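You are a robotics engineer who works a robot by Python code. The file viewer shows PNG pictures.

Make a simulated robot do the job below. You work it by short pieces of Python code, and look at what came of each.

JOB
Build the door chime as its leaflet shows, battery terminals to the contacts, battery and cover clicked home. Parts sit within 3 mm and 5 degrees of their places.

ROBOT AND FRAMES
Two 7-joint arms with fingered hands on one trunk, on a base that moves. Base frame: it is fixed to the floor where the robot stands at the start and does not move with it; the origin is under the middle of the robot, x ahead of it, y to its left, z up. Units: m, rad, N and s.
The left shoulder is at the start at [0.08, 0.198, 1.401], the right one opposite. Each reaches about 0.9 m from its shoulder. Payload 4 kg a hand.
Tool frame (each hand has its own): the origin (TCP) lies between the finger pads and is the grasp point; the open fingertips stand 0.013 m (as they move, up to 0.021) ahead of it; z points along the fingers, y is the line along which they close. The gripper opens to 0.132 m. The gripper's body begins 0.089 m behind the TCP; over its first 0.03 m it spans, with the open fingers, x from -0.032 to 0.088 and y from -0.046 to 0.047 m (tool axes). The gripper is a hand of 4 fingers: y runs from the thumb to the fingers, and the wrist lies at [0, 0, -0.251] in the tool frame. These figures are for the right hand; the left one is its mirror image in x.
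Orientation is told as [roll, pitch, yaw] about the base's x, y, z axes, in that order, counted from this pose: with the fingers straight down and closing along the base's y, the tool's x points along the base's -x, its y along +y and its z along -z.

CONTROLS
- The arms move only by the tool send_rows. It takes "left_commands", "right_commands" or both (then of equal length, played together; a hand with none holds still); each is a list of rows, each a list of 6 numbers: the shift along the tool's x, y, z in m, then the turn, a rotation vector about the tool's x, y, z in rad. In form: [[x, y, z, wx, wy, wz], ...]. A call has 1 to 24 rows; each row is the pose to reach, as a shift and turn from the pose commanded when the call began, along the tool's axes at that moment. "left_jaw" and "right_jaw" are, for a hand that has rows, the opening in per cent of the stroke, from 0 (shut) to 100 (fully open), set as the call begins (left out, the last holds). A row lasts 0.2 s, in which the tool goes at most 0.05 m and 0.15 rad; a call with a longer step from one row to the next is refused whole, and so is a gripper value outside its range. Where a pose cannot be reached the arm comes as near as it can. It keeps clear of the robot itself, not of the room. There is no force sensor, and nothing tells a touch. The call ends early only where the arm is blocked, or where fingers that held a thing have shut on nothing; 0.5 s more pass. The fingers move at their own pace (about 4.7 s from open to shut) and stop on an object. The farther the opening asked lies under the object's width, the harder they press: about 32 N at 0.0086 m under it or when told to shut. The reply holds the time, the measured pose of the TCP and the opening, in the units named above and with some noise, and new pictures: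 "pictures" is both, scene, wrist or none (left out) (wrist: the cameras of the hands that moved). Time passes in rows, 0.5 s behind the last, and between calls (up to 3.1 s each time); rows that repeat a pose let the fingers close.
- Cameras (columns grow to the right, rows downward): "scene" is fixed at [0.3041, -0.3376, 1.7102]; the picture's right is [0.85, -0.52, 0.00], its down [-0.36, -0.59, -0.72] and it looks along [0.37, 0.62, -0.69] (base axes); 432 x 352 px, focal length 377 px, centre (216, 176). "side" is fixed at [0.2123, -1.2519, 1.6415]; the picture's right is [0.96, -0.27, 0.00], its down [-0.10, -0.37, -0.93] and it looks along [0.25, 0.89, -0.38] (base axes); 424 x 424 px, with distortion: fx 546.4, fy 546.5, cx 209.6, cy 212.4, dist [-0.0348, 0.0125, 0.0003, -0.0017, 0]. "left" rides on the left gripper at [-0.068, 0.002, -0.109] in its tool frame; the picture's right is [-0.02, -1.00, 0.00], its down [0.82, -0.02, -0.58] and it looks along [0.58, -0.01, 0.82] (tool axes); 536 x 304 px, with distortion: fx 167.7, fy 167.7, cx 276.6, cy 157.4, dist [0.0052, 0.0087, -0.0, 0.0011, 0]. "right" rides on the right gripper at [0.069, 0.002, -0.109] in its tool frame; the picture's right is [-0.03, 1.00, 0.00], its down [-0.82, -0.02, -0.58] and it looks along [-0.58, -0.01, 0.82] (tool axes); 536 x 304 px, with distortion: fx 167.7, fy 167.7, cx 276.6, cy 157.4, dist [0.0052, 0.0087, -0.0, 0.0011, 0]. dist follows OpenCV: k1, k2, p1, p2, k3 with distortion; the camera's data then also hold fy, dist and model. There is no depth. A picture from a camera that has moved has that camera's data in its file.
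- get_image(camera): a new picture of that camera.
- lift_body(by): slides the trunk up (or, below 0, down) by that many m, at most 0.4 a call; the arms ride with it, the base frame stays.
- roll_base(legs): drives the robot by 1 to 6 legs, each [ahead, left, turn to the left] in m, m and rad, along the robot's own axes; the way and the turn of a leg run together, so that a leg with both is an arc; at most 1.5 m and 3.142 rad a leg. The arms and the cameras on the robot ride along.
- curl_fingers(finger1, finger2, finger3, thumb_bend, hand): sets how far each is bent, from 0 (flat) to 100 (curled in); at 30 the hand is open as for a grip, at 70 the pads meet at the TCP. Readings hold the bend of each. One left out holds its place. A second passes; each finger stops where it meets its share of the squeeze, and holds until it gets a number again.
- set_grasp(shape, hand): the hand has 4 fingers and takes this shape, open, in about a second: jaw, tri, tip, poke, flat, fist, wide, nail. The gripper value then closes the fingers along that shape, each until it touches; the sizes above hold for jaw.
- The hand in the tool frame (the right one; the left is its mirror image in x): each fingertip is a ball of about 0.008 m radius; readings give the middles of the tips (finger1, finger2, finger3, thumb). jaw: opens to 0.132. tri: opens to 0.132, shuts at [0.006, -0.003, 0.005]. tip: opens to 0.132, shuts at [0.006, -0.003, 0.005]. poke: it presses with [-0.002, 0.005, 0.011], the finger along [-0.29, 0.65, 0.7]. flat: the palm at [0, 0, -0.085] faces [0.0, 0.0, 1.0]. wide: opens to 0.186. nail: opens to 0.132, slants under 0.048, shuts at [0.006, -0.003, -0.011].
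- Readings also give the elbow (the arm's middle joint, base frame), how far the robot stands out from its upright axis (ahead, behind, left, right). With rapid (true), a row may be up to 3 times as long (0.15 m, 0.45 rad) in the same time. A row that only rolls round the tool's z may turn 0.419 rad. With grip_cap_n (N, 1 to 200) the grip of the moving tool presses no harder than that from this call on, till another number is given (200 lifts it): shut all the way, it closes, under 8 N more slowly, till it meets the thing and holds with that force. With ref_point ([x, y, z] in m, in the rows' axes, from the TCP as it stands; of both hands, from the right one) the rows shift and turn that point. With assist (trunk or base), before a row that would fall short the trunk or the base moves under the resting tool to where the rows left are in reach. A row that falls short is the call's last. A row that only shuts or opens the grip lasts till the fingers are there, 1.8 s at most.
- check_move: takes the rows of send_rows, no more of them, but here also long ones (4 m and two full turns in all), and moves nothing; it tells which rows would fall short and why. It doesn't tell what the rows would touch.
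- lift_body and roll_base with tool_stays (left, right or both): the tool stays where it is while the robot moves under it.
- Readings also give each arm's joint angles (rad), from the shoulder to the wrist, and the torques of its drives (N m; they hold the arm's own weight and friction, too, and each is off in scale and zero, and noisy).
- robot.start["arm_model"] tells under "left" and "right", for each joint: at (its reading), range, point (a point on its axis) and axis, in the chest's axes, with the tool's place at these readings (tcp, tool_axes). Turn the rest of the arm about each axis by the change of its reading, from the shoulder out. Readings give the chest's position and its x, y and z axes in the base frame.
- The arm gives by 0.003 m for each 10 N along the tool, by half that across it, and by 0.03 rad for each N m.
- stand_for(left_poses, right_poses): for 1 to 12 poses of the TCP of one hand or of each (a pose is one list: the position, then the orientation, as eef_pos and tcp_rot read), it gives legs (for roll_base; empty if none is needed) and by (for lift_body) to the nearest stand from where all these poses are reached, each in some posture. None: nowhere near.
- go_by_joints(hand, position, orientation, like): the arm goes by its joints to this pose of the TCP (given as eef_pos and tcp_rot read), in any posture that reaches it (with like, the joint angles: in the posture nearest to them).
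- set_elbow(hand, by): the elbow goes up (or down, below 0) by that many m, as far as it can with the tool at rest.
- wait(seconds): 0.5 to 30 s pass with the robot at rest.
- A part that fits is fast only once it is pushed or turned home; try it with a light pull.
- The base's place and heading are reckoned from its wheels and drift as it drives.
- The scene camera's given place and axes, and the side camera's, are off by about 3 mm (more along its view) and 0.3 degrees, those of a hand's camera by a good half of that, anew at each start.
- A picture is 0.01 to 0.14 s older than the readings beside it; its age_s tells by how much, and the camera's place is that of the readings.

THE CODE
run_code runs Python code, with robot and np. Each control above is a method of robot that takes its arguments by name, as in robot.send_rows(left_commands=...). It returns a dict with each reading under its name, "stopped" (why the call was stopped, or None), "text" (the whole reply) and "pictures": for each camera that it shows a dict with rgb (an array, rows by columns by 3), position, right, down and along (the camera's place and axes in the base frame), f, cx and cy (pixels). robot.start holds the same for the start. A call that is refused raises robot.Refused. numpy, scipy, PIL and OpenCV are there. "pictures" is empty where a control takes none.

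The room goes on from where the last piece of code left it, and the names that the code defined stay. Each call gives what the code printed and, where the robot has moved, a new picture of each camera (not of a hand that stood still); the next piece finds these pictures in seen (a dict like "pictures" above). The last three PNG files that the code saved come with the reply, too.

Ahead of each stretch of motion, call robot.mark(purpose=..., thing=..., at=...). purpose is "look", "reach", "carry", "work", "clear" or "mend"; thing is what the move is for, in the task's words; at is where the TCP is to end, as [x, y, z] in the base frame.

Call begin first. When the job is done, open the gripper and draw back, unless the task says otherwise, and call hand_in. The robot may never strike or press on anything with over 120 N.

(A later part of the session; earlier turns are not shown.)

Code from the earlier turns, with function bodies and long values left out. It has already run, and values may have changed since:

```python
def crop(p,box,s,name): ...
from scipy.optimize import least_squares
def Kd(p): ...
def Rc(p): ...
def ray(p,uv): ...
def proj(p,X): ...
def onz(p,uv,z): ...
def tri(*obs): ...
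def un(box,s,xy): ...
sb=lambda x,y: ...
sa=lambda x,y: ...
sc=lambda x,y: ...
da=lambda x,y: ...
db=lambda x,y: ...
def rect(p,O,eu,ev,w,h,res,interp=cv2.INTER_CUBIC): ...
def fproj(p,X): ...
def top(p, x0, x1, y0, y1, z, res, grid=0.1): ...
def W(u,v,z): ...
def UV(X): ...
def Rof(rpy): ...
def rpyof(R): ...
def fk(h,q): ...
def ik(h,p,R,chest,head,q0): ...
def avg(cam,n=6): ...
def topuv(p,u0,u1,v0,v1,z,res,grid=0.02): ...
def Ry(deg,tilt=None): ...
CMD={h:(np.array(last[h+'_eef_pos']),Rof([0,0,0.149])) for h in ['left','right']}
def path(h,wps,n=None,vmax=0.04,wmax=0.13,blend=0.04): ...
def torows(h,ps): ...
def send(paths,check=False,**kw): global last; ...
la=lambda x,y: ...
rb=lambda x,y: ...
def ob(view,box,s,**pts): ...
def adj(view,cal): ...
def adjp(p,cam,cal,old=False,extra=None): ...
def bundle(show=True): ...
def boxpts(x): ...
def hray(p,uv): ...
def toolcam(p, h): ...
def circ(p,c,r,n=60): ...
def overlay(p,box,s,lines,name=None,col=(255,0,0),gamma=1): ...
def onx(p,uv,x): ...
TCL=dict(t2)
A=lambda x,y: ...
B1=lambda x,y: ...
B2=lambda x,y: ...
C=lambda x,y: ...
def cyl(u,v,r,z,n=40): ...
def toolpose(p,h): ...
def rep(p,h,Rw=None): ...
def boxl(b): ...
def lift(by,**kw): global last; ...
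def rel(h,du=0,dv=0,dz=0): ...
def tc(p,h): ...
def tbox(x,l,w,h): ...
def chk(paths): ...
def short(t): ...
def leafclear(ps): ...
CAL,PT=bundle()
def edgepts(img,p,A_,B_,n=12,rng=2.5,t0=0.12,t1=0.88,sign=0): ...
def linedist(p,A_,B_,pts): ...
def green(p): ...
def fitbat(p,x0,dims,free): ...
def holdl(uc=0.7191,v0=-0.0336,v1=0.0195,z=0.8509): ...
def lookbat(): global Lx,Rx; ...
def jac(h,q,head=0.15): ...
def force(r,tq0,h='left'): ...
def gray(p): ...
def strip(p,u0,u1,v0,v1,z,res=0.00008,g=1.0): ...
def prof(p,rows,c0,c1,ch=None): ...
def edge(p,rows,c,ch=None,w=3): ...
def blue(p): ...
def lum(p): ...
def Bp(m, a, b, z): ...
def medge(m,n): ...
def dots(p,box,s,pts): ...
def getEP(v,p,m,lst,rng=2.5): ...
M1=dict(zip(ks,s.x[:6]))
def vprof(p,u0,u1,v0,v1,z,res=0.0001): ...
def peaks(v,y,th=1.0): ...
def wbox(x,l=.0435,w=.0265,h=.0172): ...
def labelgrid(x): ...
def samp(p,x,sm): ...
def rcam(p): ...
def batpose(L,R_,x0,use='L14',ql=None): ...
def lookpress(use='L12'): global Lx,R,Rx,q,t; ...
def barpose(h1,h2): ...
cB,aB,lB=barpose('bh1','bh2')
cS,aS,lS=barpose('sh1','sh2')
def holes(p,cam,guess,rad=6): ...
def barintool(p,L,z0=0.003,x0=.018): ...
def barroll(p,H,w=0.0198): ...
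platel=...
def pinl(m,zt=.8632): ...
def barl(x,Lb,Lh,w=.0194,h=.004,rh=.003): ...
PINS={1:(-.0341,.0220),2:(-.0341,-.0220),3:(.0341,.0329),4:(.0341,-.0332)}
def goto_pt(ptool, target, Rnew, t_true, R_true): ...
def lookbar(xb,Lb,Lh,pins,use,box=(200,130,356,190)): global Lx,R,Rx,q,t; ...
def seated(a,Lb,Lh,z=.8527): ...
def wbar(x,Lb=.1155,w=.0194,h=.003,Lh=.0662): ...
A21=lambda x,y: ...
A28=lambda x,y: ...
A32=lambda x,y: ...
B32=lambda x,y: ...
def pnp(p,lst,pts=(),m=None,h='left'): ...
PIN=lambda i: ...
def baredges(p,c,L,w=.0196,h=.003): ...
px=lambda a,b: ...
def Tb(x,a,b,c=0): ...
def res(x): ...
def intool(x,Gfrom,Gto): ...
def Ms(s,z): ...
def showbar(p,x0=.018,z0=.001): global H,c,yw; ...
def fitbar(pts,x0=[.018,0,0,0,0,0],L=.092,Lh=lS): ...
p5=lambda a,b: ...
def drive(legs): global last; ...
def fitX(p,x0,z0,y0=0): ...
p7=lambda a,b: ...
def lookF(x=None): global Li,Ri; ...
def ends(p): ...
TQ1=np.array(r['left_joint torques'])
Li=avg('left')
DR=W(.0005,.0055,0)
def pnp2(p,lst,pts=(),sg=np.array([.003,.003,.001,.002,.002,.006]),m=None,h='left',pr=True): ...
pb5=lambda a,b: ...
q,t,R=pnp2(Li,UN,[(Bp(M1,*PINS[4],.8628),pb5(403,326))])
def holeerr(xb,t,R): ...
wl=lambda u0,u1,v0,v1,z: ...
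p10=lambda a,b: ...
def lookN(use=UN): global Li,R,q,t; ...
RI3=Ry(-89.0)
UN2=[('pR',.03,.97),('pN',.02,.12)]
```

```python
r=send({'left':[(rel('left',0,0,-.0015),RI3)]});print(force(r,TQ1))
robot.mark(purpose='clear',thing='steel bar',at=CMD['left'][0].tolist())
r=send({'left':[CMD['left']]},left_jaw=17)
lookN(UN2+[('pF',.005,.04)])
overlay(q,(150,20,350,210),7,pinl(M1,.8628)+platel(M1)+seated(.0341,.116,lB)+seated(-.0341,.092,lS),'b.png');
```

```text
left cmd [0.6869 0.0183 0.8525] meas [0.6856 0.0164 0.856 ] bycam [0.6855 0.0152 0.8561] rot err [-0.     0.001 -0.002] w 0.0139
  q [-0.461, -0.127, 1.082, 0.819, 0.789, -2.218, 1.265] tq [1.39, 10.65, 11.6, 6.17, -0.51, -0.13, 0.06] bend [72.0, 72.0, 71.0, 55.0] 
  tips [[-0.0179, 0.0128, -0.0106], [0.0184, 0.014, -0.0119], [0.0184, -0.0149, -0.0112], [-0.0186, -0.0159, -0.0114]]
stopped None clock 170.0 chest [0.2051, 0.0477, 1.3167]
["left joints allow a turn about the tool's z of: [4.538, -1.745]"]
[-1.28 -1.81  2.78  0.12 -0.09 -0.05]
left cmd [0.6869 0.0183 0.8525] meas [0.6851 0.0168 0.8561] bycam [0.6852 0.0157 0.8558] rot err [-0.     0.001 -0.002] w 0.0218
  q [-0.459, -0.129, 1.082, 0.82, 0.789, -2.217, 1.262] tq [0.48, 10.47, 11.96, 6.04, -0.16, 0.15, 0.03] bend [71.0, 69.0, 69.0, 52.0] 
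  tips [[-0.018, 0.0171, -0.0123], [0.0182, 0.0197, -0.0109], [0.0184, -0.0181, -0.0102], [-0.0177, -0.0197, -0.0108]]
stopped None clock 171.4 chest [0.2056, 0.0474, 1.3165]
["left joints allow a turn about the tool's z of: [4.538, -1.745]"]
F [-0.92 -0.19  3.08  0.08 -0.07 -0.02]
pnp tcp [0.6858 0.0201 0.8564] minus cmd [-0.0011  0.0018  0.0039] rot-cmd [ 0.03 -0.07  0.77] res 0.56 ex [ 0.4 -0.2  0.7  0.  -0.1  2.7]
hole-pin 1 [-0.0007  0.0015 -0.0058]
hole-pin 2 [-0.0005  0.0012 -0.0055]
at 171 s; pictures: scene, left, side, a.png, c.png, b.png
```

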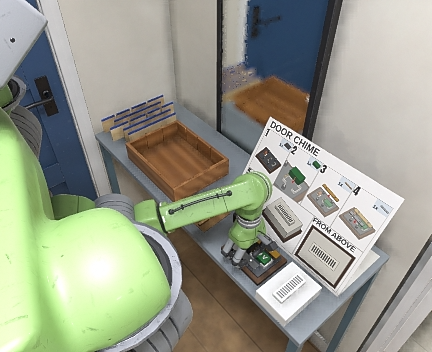

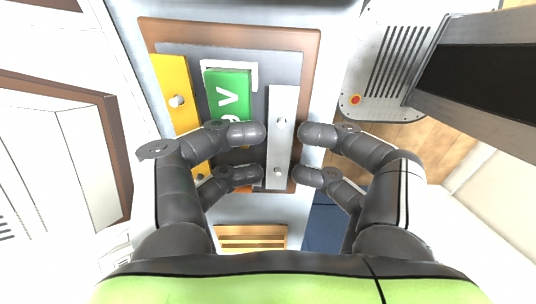

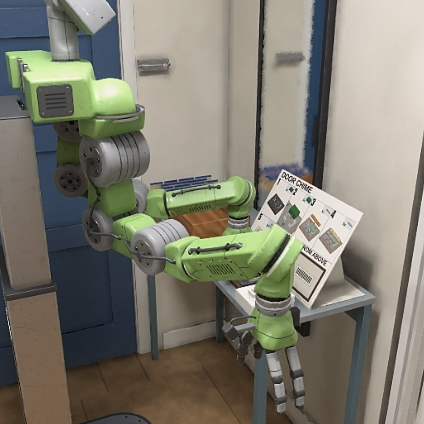

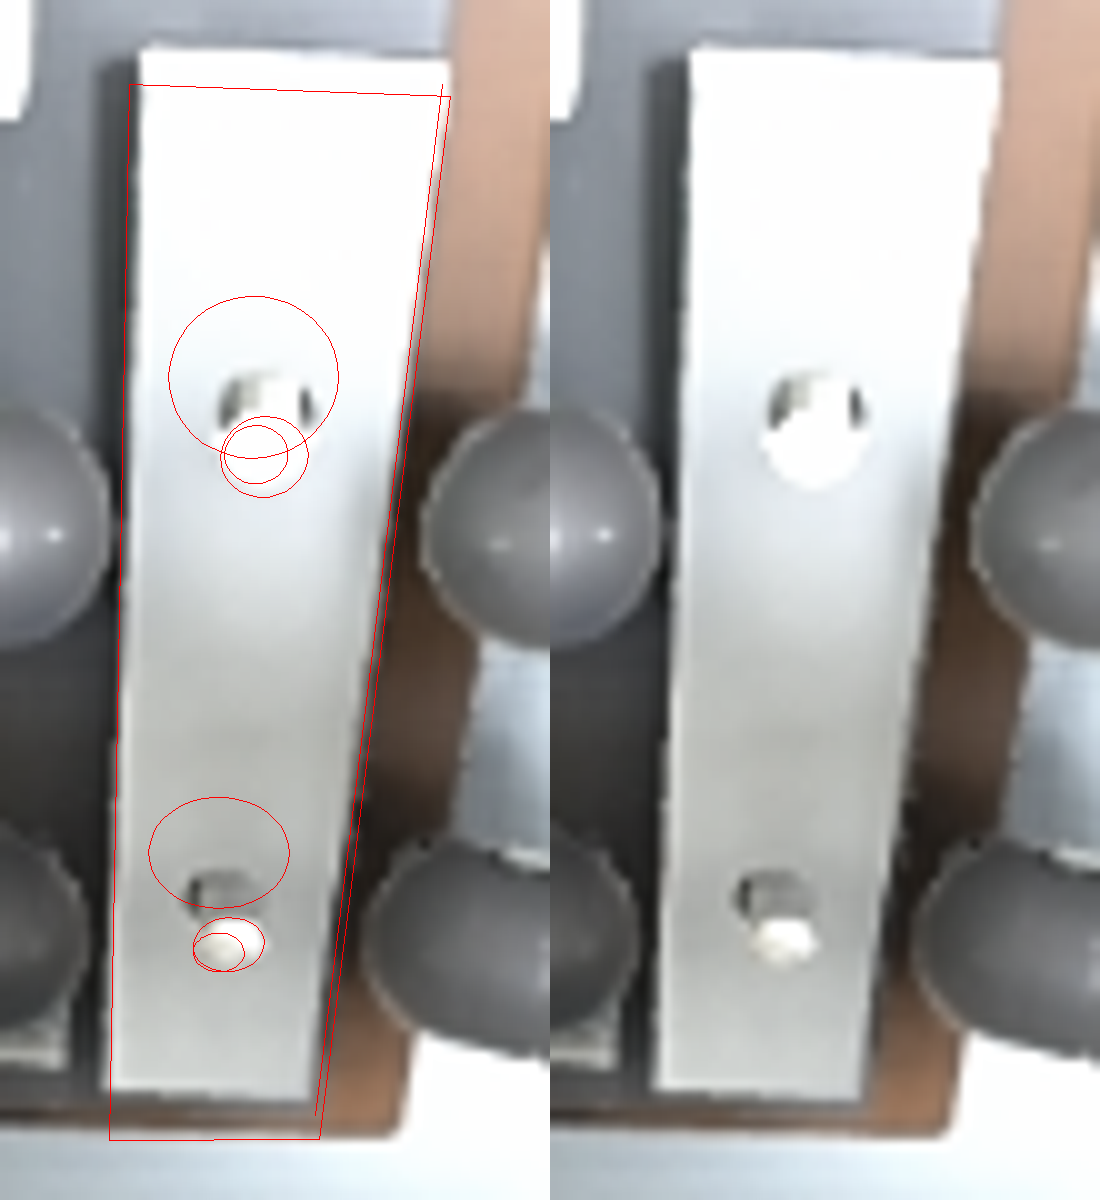

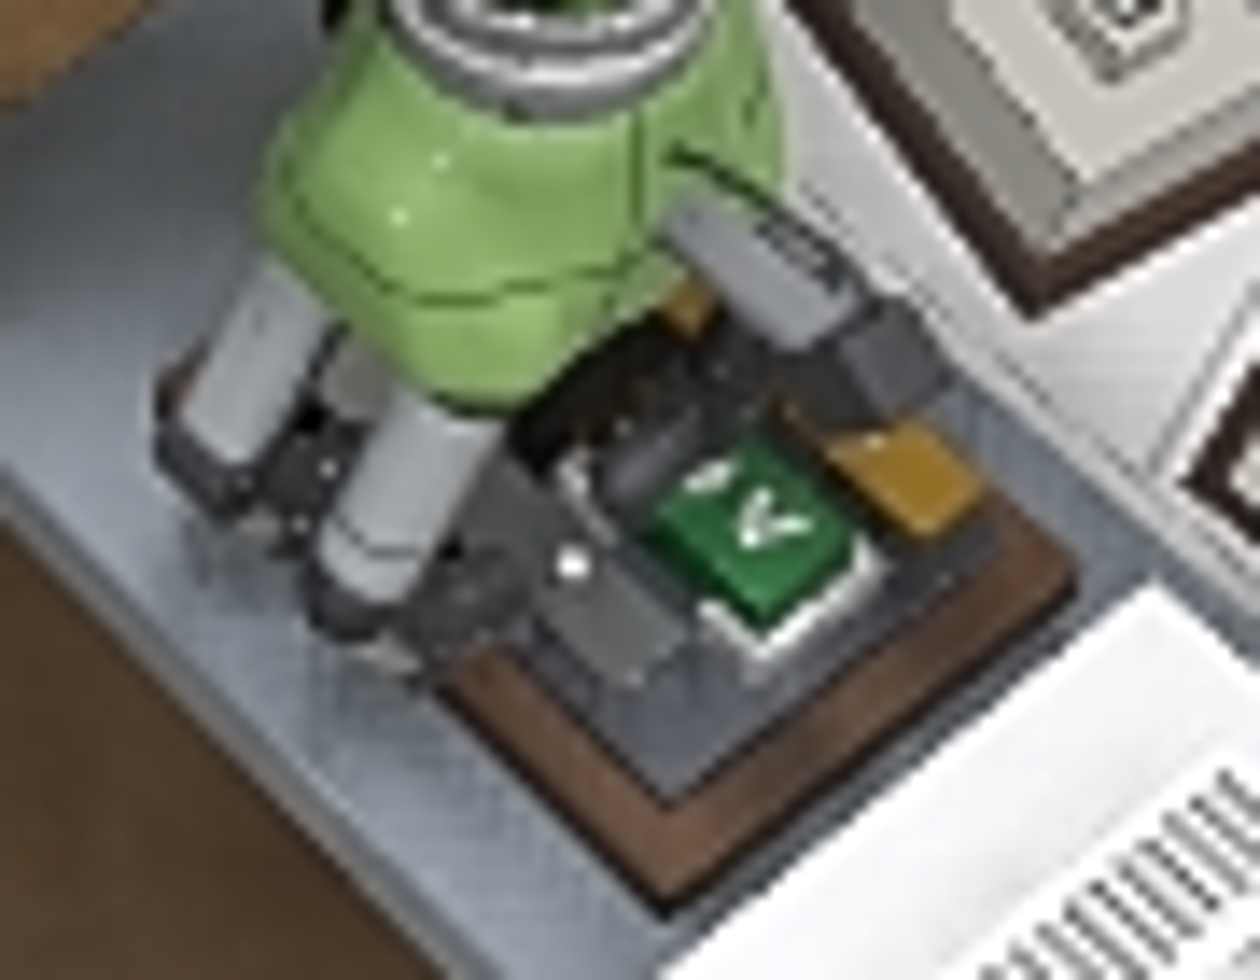

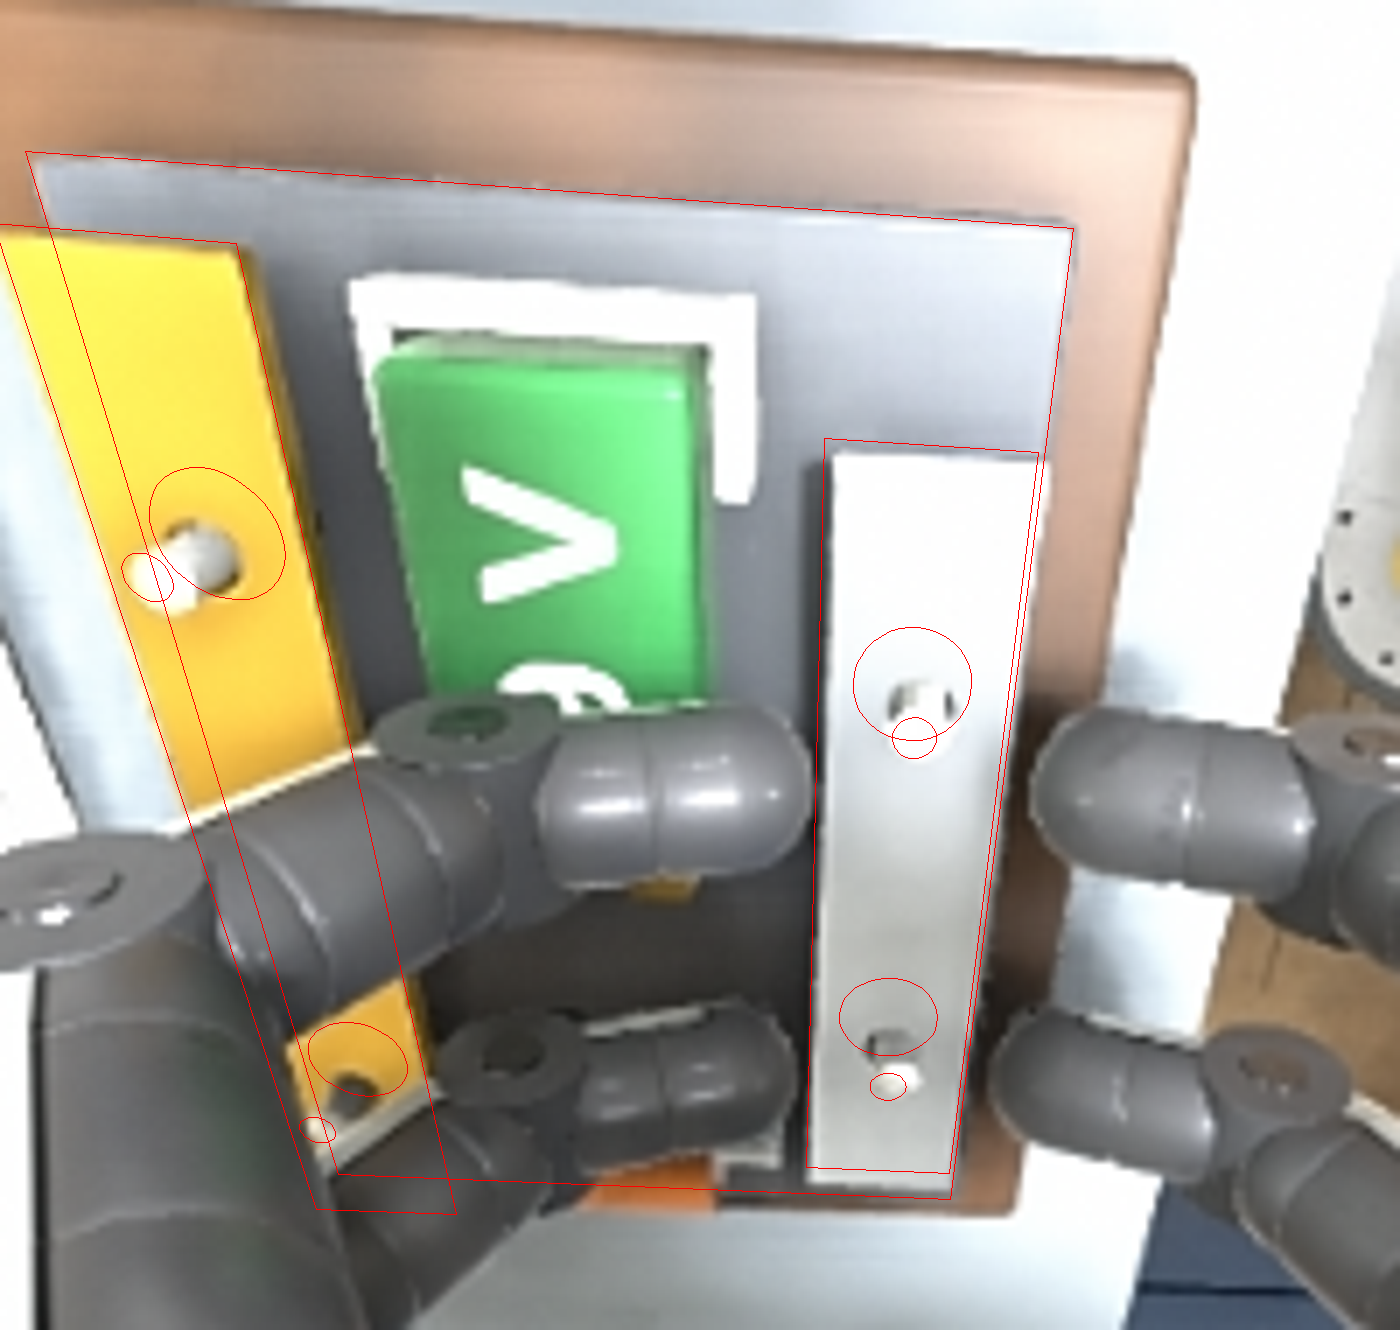

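```python
LNs=Li;qNs=q
robot.mark(purpose='clear',thing='steel bar',at=W(.695,.005,.912).tolist())
r=send({'left':path('left',[(rel('left',0,0,.03),None),(W(.695,.005,.912),Ry(-95))],vmax=.03,blend=.012)})
r=robot.set_grasp(shape='jaw',hand='left');last=r;print(r['left_fingertips'])
Lj=avg('left');q,t,R=pnp2(Lj,[('pR',.03,.97),('pN',.02,.12),('pF',.005,.03),('pL',.05,.25),('pN',.9,.98)])
qj=q
a=overlay(q,(170,20,370,190),7,pinl(M1,.8628)+platel(M1)+seated(.0341,.116,lB)+seated(-.0341,.092,lS),'a.png');overlay(q,(170,20,370,190),7,[],'b.png');
```

```text
left cmd [0.695 0.005 0.912] meas [0.6946 0.0024 0.9152] bycam [0.6945 0.0013 0.9142] rot err [ 0.003  0.003 -0.003] w 0.0226
  q [-0.48, -0.079, 1.218, 0.731, 0.902, -2.393, 1.295] tq [-0.18, 12.64, 12.24, 5.86, -0.13, 0.1, -0.01] bend [68.0, 69.0, 69.0, 52.0] 
  tips [[-0.0178, 0.0189, -0.0105], [0.0182, 0.0197, -0.0109], [0.0184, -0.0181, -0.0102], [-0.0177, -0.0197, -0.0108]]
stopped None clock 172.9 chest [0.2049, 0.047, 1.316]
["left joints allow a turn about the tool's z of: [4.538, -1.92]"]
[[-0.0176, 0.0734, 0.0058], [0.0178, 0.0742, 0.0061], [0.0176, -0.0727, 0.0057], [-0.018, -0.0725, 0.0059]]
pnp tcp [0.6943 0.0047 0.9176] minus cmd [-0.0007 -0.0003  0.0056] rot-cmd [ 1.48 -0.06  0.28] res 0.55 ex [ 0.1 -1.5  2.  10.2  0.6  1.4]
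at 174 s; pictures: scene, left, side, a.png, b.png
```

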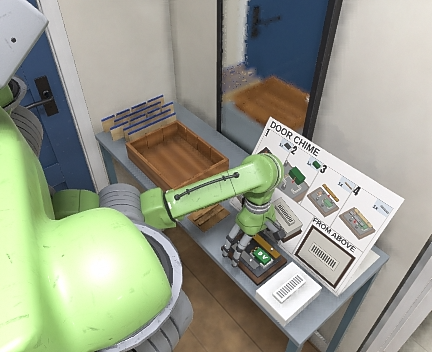

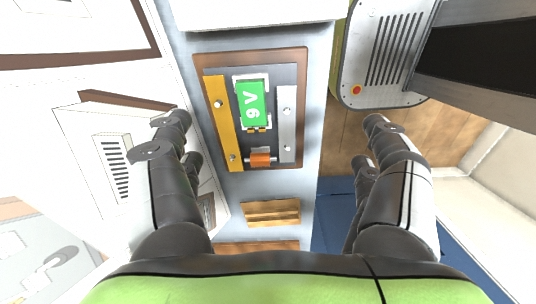

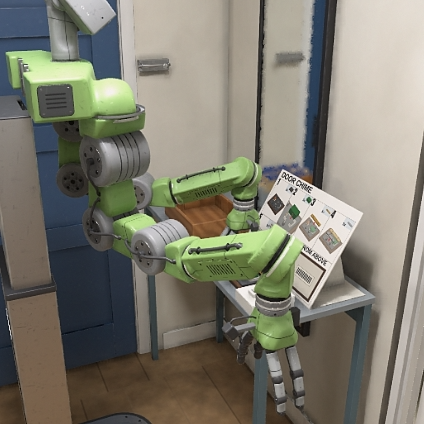

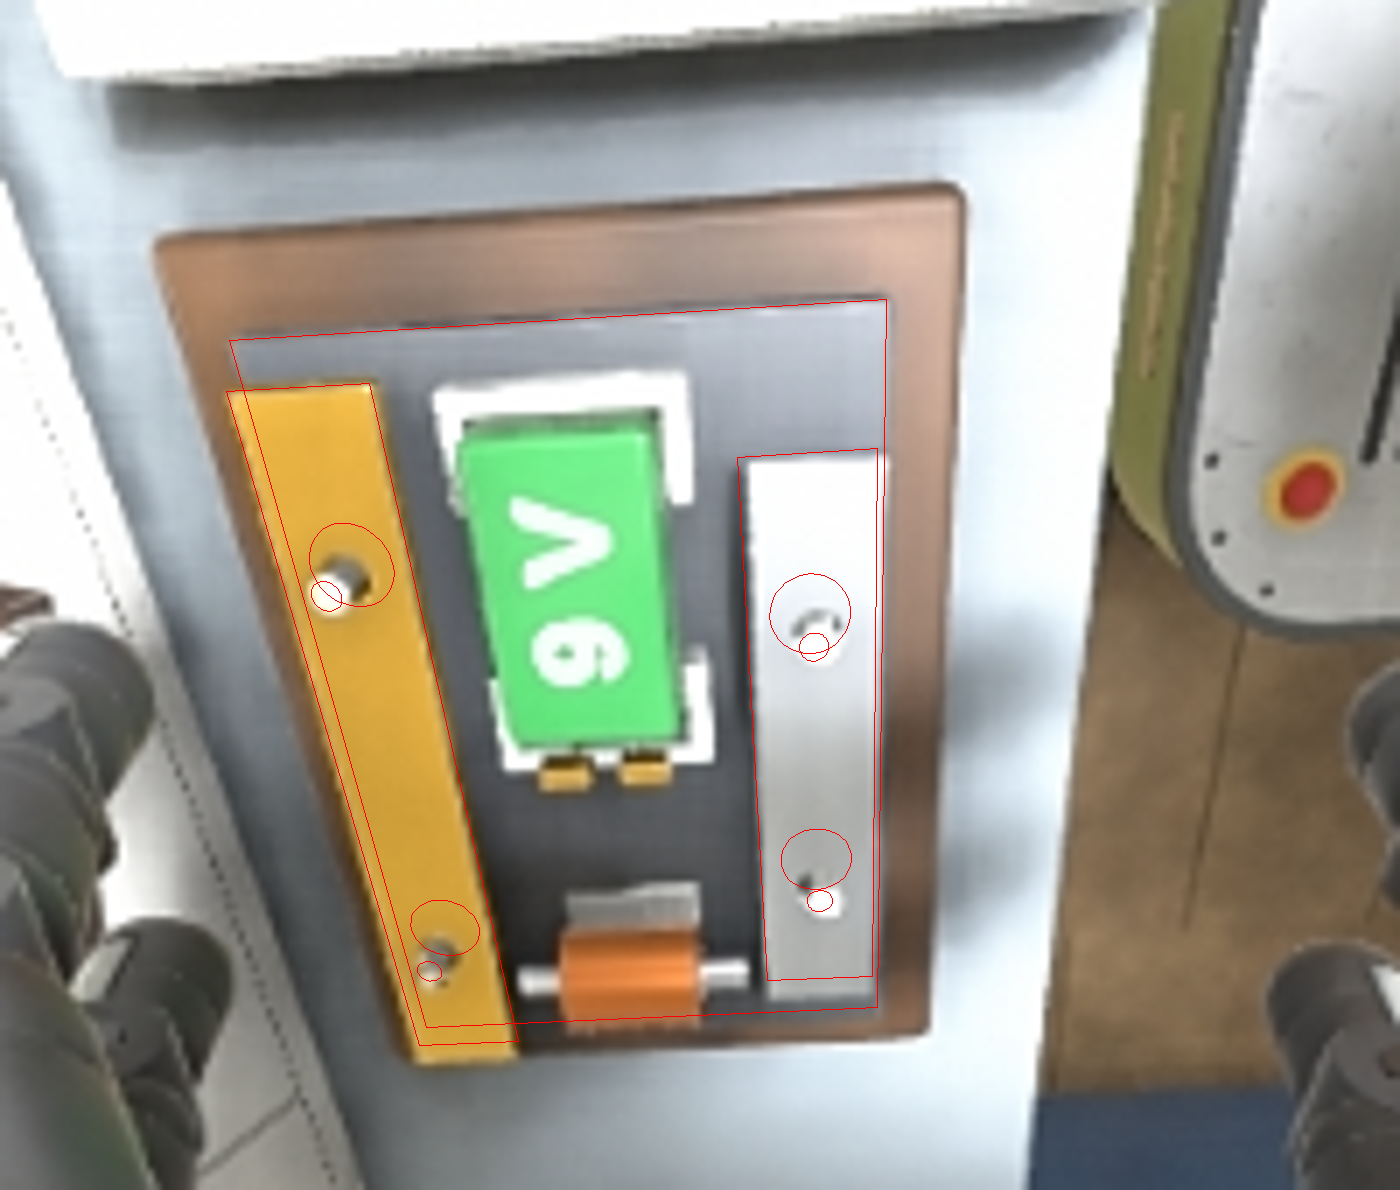

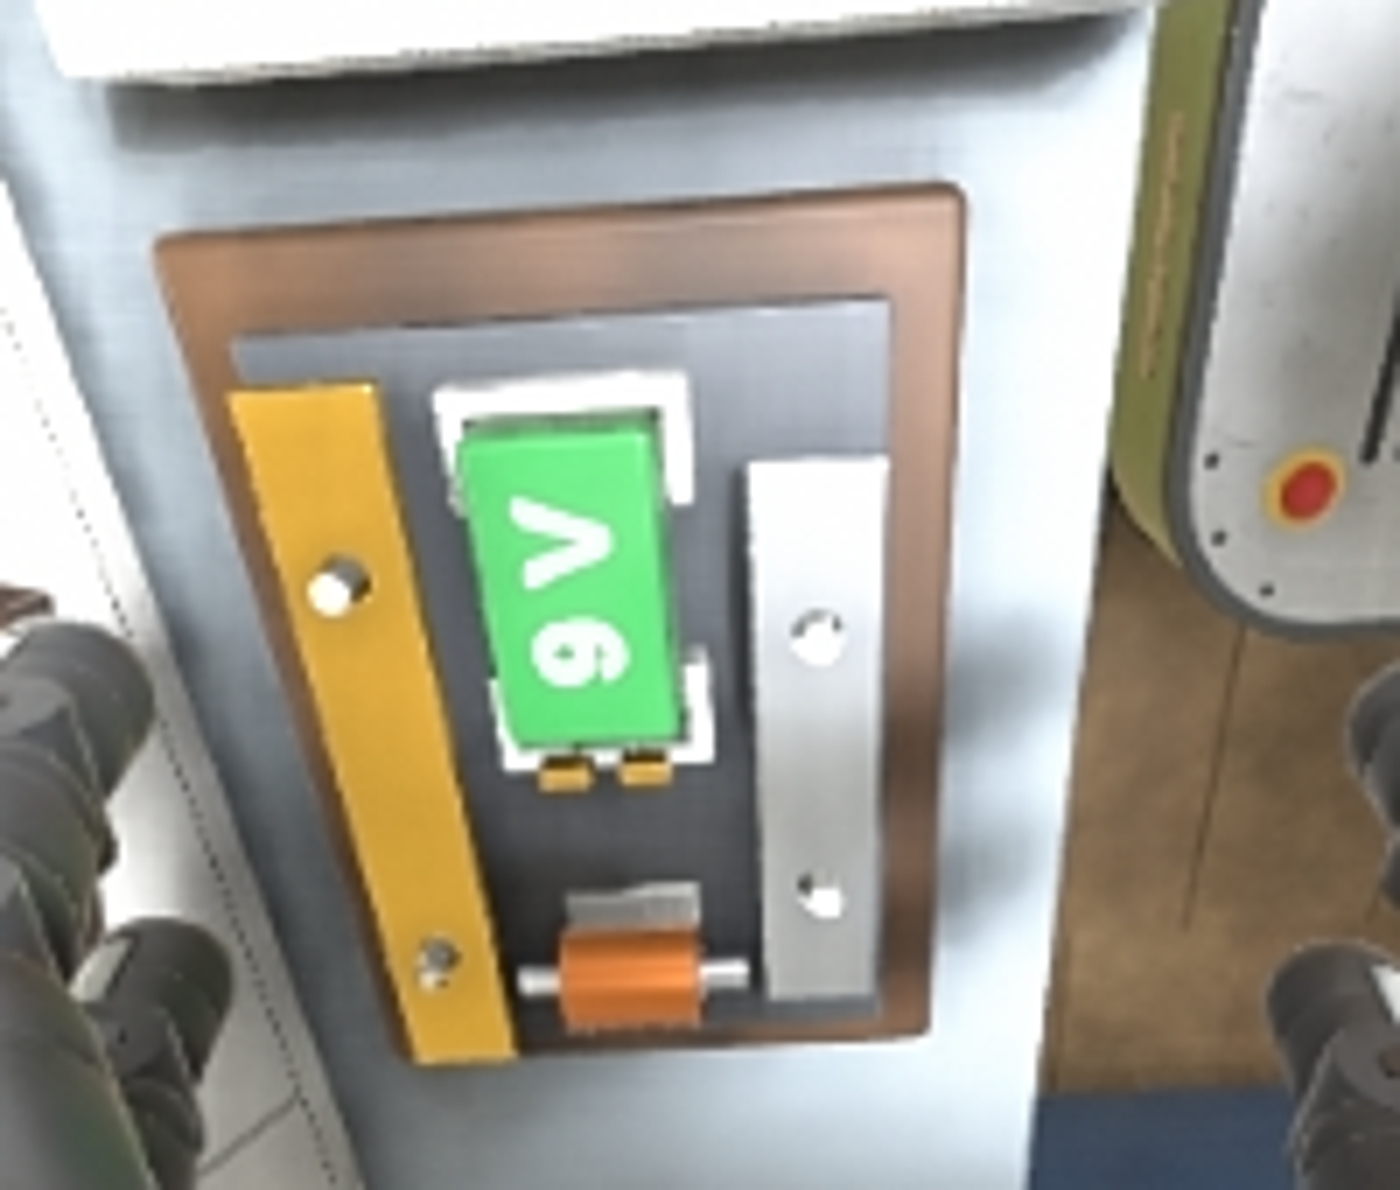

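```python
pj=lambda a,b:np.array([170+a/7-.5,20+b/7-.5]);pn=lambda a,b:np.array([150+a/7-.5,20+b/7-.5])
qj,t,R=pnp2(Lj,[('pR',.03,.97),('pN',.02,.12),('pF',.005,.03)],[(Bp(M1,*PINS[4],.8628),pj(328,597)),(Bp(M1,*PINS[1],.8628),pj(823,903)),(Bp(M1,*PINS[3],.8628),pj(433,976))])
qn,_,_=pnp2(LNs,[('pR',.03,.97),('pN',.02,.12),('pF',.005,.03)],[(Bp(M1,*PINS[4],.8628),pn(156,584)),(Bp(M1,*PINS[1],.8628),pn(898,1082))])
def tri2(qa,ua,qb,ub):
    s=least_squares(lambda X:np.r_[fproj(qa,X)[0]-ua,fproj(qb,X)[0]-ub],onz(qa,ua,.852));return s.x,np.abs(s.fun).max()
for nm,a,b in [('s1',(833,454),(748,463)),('s2',(1051,465),(888,457)),('s3',(808,1183),(768,1000)),('s4',(953,1191),(874,996)),('b',(238,246),(372,384)),('bat',(690,372),(652,430)),('pl',(1073,228),(888,299))]:
    X,e=tri2(qn,pn(*a),qj,pj(*b));print(nm,UV(X),round(e,2))
for z in (.833,.826,.8187):
    print(z,[UV(onz(qj,pj(*a),z)-Bp(M1,0,0,0))[:2] for a in [(150,234),(967,180),(930,1036),(398,1056)]],UV(onz(qn,pn(1199,62),z)-Bp(M1,0,0,0))[:2])
overlay(qj,(170,20,370,190),7,pinl(M1,.8628)+platel(M1)+seated(.0341,.116,lB)+seated(-.0341,.092,lS),'a.png')
print({k:UV(v) for k,v in PT.items() if k[:2] in ('co','ha')})
```

```text
pnp tcp [0.6947 0.0062 0.9162] minus cmd [-0.0003  0.0012  0.0042] rot-cmd [0.37 0.06 0.13] res 0.54 ex [ 0.1 -0.2  2.   0.5  0.2  1. ]
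pnp tcp [0.6861 0.0201 0.8568] minus cmd [-0.0089  0.0151 -0.0552] rot-cmd [0.11 0.03 6.55] res 0.95 ex [ 0.5 -0.2  1.   0.5  1.   2.1]
s1 [ 0.694  -0.026   0.8612] 0.34
s2 [ 0.6748 -0.0246  0.8554] 0.1
s3 [0.6957 0.0684 0.8542] 0.18
s4 [0.6762 0.0675 0.8556] 0.3
b [ 0.7428 -0.0377  0.855 ] 0.01
bat [ 0.7057 -0.0316  0.8623] 0.35
pl [ 0.6736 -0.0418  0.8421] 0.02
0.833 [array([ 0.0559, -0.0753]), array([-0.0574, -0.0748]), array([-0.0568,  0.0756]), array([0.0568, 0.0741])] [-0.0567 -0.0749]
0.826 [array([ 0.0589, -0.0751]), array([-0.0585, -0.0745]), array([-0.0579,  0.0814]), array([0.0598, 0.0798])] [-0.0581 -0.0752]
0.8187 [array([ 0.0621, -0.0748]), array([-0.0596, -0.0741]), array([-0.059 ,  0.0874]), array([0.063 , 0.0858])] [-0.0596 -0.0755]
{'cov1': array([ 0.6365, -0.0713,  0.8535]), 'cov1b': array([ 0.6358, -0.0724,  0.8187]), 'cov2': array([ 0.7693, -0.0722,  0.8535]), 'cov3': array([ 0.7692, -0.1731,  0.8533]), 'cov4': array([ 0.6361, -0.1725,  0.8528]), 'cov4b': array([ 0.636 , -0.1716,  0.8187]), 'haA': array([ 0.6576, -0.1363,  0.8645]), 'haB': array([ 0.6575, -0.1066,  0.8648]), 'haC': array([ 0.7485, -0.1076,  0.8649]), 'haD': array([ 0.748 , -0.1382,  0.8653])}
at 174 s; pictures: a.png
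```

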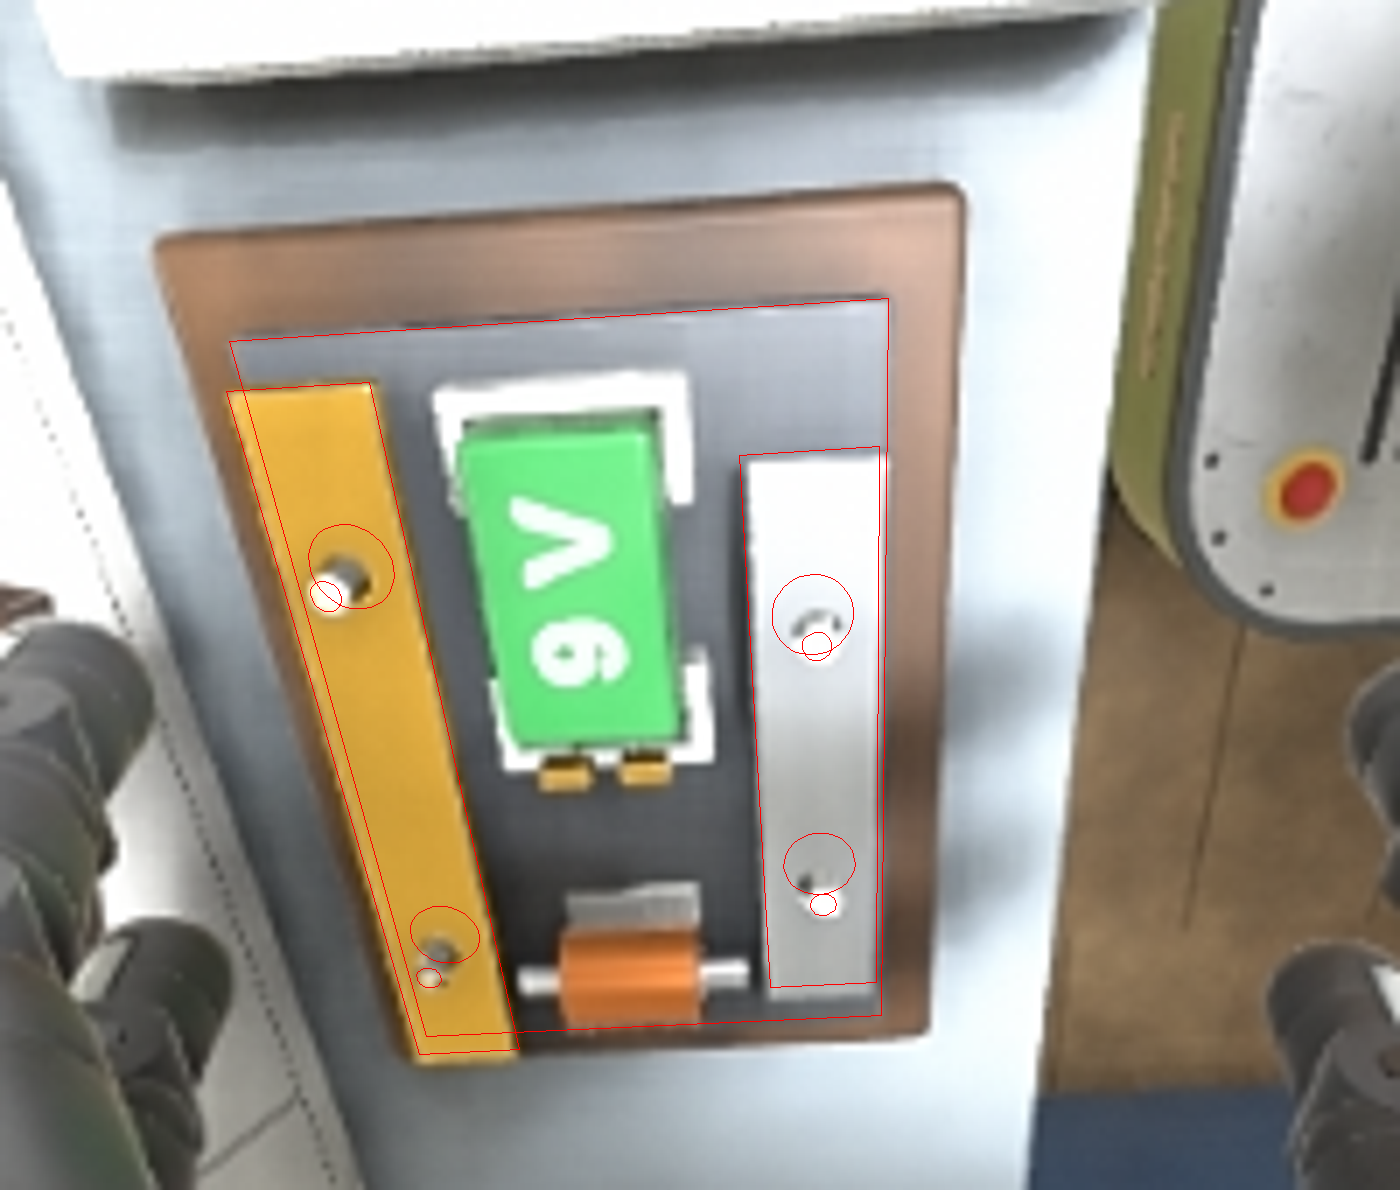

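```python
OFF=W(-.0003,.0012,.004)
RC=Ry(-180.7);gC=W(.695,-.1222,.868)-OFF
robot.mark(purpose='reach',thing='cover',at=gC.tolist())
ps=path('left',[(gC+W(0,.01,.048),Ry(-173)),(gC+W(0,0,.032),RC)],wmax=.135,blend=.015)
print(len(ps),chk({'left':ps}))
r=send({'left':ps},left_jaw=42,grip_cap_n=20)
Lc=avg('left');qc=adjp(Lc,'left',CAL,False,np.r_[DR+[0,0,.0015],0,0,.008])
cl=[[PT[k] for k in ('cov1','cov2','cov3','cov4','cov1')],[PT[k] for k in ('haA','haB','haC','haD','haA')]]
overlay(qc,(140,0,420,220),5,cl+platel(M1),'a.png',gamma=3);overlay(qc,(140,0,420,220),5,[],'b.png',gamma=3);
```

```text
14 every row is in reach
left cmd [ 0.6953 -0.1234  0.896 ] meas [ 0.6927 -0.126   0.8988] bycam [ 0.6938 -0.1261  0.8982] rot err [-0.001  0.004 -0.003] w 0.055
  q [-0.696, 0.347, 0.738, 0.728, 0.838, -2.29, -0.052] tq [0.48, 15.64, 12.81, 6.42, -0.07, 0.01, 0.08] bend [53.0, 53.0, 54.0, 53.0] 
  tips [[-0.0179, 0.0356, 0.005], [0.0178, 0.0349, 0.0054], [0.018, -0.0351, 0.0049], [-0.018, -0.0359, 0.006]]
stopped None clock 177.0 chest [0.2052, 0.0466, 1.316]
["left joints allow a turn about the tool's z of: [3.142, -3.142]"]
at 177 s; pictures: scene, left, side, a.png, b.png
```

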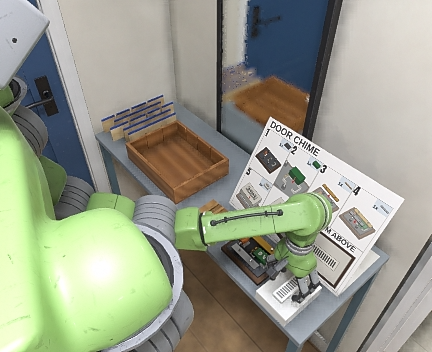

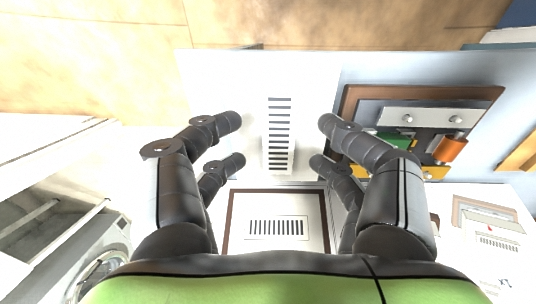

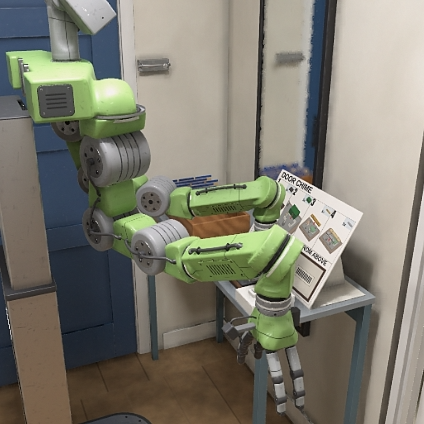

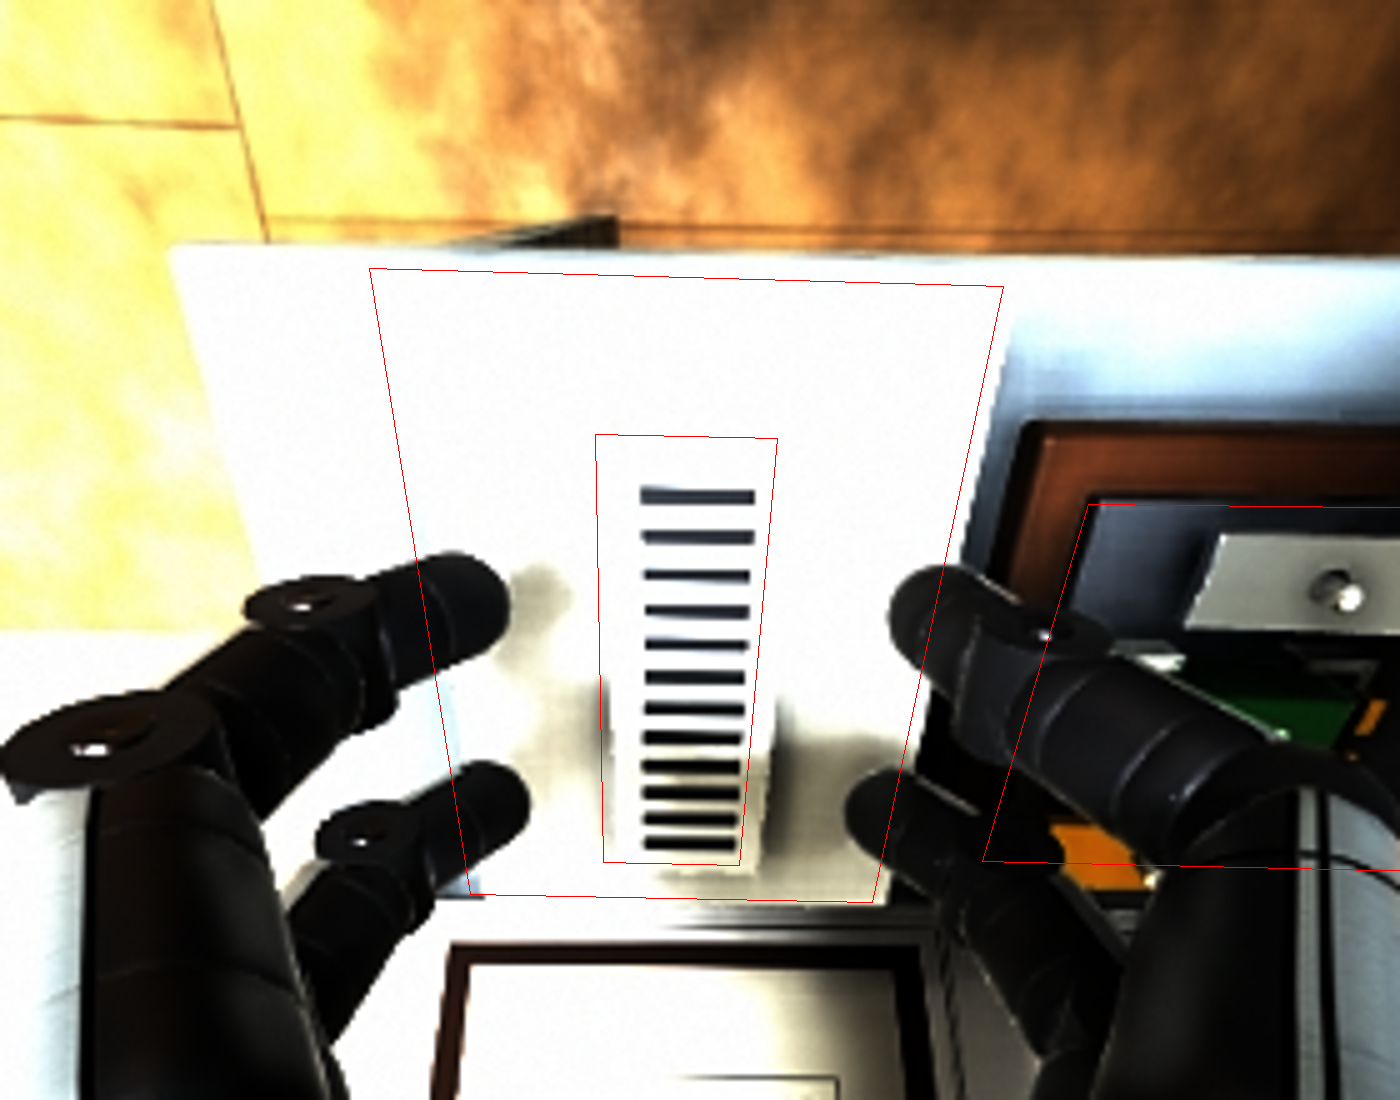

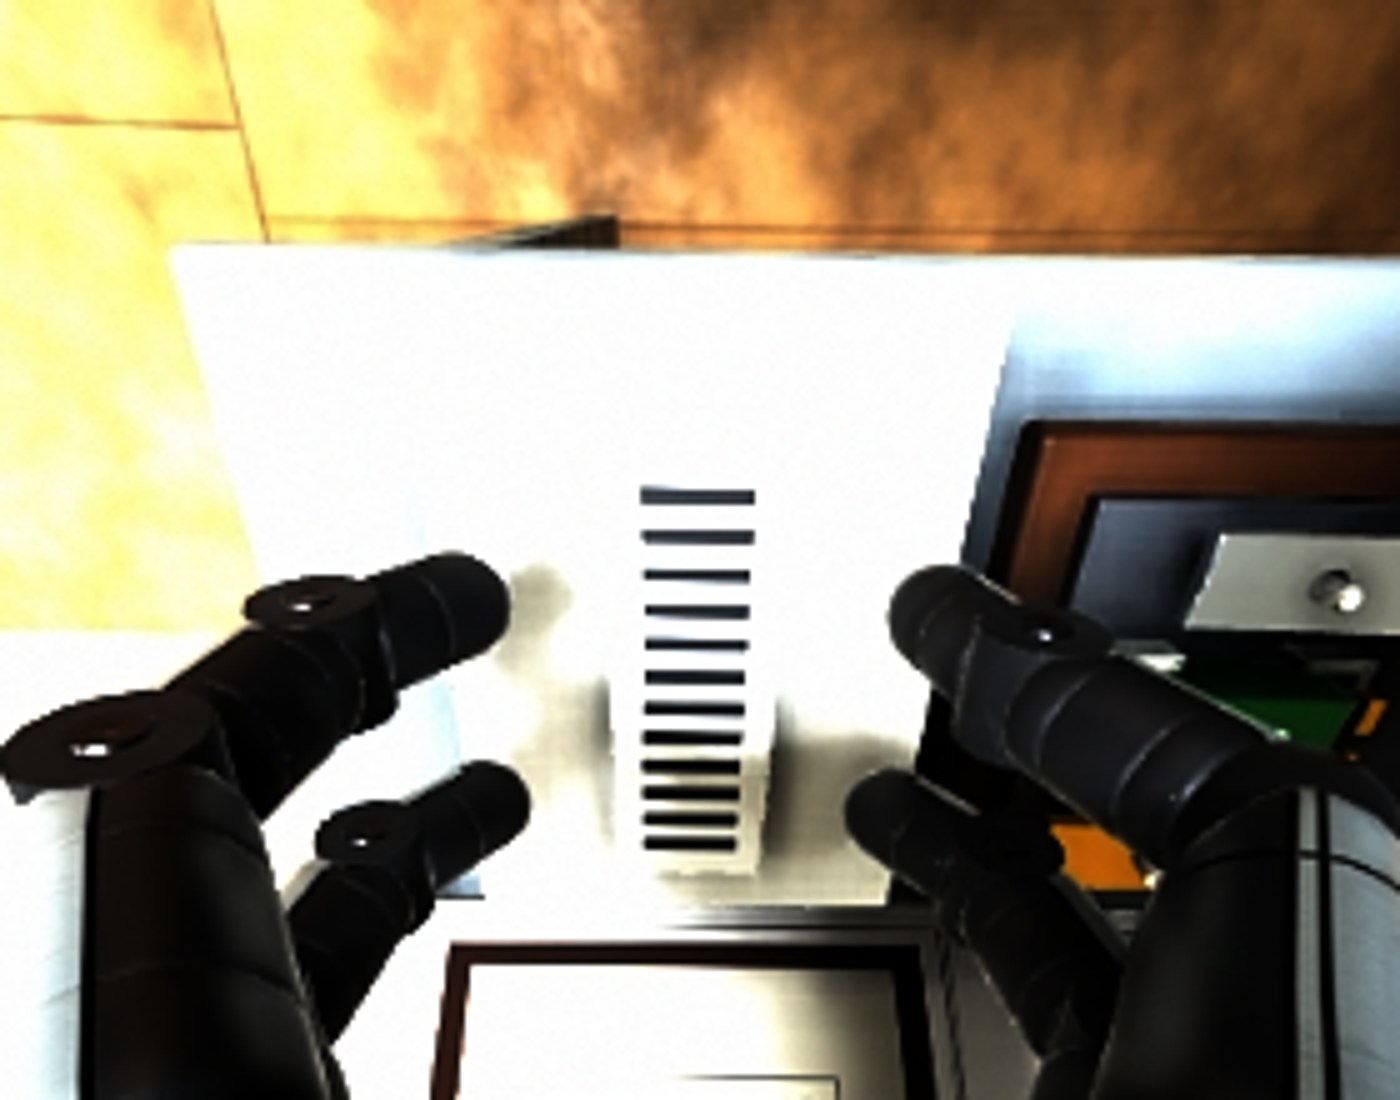

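```python
from scipy import ndimage
def slots(p,box=(262,80,297,215),thr=.72):
    x0,y0,x1,y1=box;im=p['rgb'][y0:y1,x0:x1].mean(2);bg=ndimage.grey_closing(im,size=(9,1));d=1-im/bg
    lab,n=ndimage.label(d>1-thr);out=[]
    for k in range(1,n+1):
        m=lab==k;ys,xs=np.nonzero(m)
        if np.ptp(xs)<12 or np.ptp(ys)>7 or xs.min()==0 or xs.max()==x1-x0-1: continue
        w=np.clip(d-.05,0,1)*ndimage.binary_dilation(m);Y,X=np.mgrid[y0:y1,x0:x1];out.append([(w*X).sum()/w.sum(),(w*Y).sum()/w.sum()])
    return np.array(out)
def coverintool(p,z,**k):
    S=slots(p,**k);X=np.array([onz(TCL,u,z) for u in S]);kk=np.polyfit(X[:,0],X[:,1],1)
    print(len(S),'centre',X.mean(0).round(4),'yaw',np.degrees(kk[0]).round(2),'span',(X[-1,0]-X[0,0]).round(4),'steps',(np.diff(X[:,0])*1e3).round(1));return S,X
S0,X=coverintool(Lc,.035)
p5c=lambda a,b:np.array([140+a/5-.5,b/5-.5])
print([onz(TCL,p5c(*a),.0467).round(4) for a in [(1013,322),(960,555),(886,905),(483,898),(452,690),(700,905)]])
print([onz(TCL,p5c(*a),.035).round(4) for a in [(611,700),(776,712),(755,872),(700,872)]])
```

```text
12 centre [ 0.0113 -0.0012  0.035 ] yaw -0.13 span 0.0757 steps [6.8 7.  6.9 6.7 6.9 7.  6.8 7.  6.8 6.9 6.8]
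[array([-0.0524, -0.0515,  0.0467]), array([-0.0134, -0.0513,  0.0467]), array([ 0.0774, -0.0519,  0.0467]), array([0.0775, 0.0501, 0.0467]), array([0.0181, 0.0498, 0.0467]), array([ 0.0786, -0.0047,  0.0467])]
[array([0.0132, 0.0152, 0.035 ]), array([ 0.0151, -0.0175,  0.035 ]), array([ 0.0571, -0.0164,  0.035 ]), array([ 0.0574, -0.0038,  0.035 ])]
at 177 s; pictures: none, as the robot has not moved
```

```python
TQ2=np.array(last['left_joint torques'])
g=CMD['left'][0]+RC@np.array([.003,-.0012,.0305])
r=send({'left':path('left',[(g,RC)],n=4)},left_jaw=31)
print(force(r,TQ2))
Lc2=avg('left')
def coverz(p,span=.0752,z0=.003,**k):
    S=slots(p,**k);f=lambda z:np.polyfit(np.arange(len(S)),[onz(TCL,u,z)[0] for u in S],1)[0]*11-span
    from scipy.optimize import brentq
    return coverintool(p,brentq(f,-.03,.06),**k)
S1,X=coverz(Lc2)
overlay(Lc2|{},(140,0,420,240),5,[],'b.png',gamma=2);
```

```text
left cmd [ 0.6983 -0.1222  0.8655] meas [ 0.6969 -0.1234  0.8687] bycam [ 0.696  -0.1237  0.8697] rot err [-0.     0.001  0.001] w 0.0406
  q [-0.689, 0.368, 0.651, 0.731, 0.766, -2.178, -0.127] tq [0.27, 13.06, 9.98, 4.59, 0.08, 0.22, 0.0] bend [59.0, 59.0, 59.0, 57.0] 
  tips [[-0.0183, 0.027, 0.0042], [0.0175, 0.0268, 0.0037], [0.0181, -0.0276, 0.005], [-0.018, -0.0283, 0.0043]]
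stopped None clock 178.3 chest [0.2041, 0.0464, 1.3152]
["left joints allow a turn about the tool's z of: [2.967, -3.316]"]
[-0.63  1.08  6.49  0.01 -0.04  0.07]
12 centre [ 0.0074 -0.0002  0.005 ] yaw 0.66 span 0.0751 steps [6.8 6.7 7.  6.9 6.6 7.1 6.7 6.8 6.9 6.7 6.9]
at 178 s; pictures: scene, left, side, b.png
```

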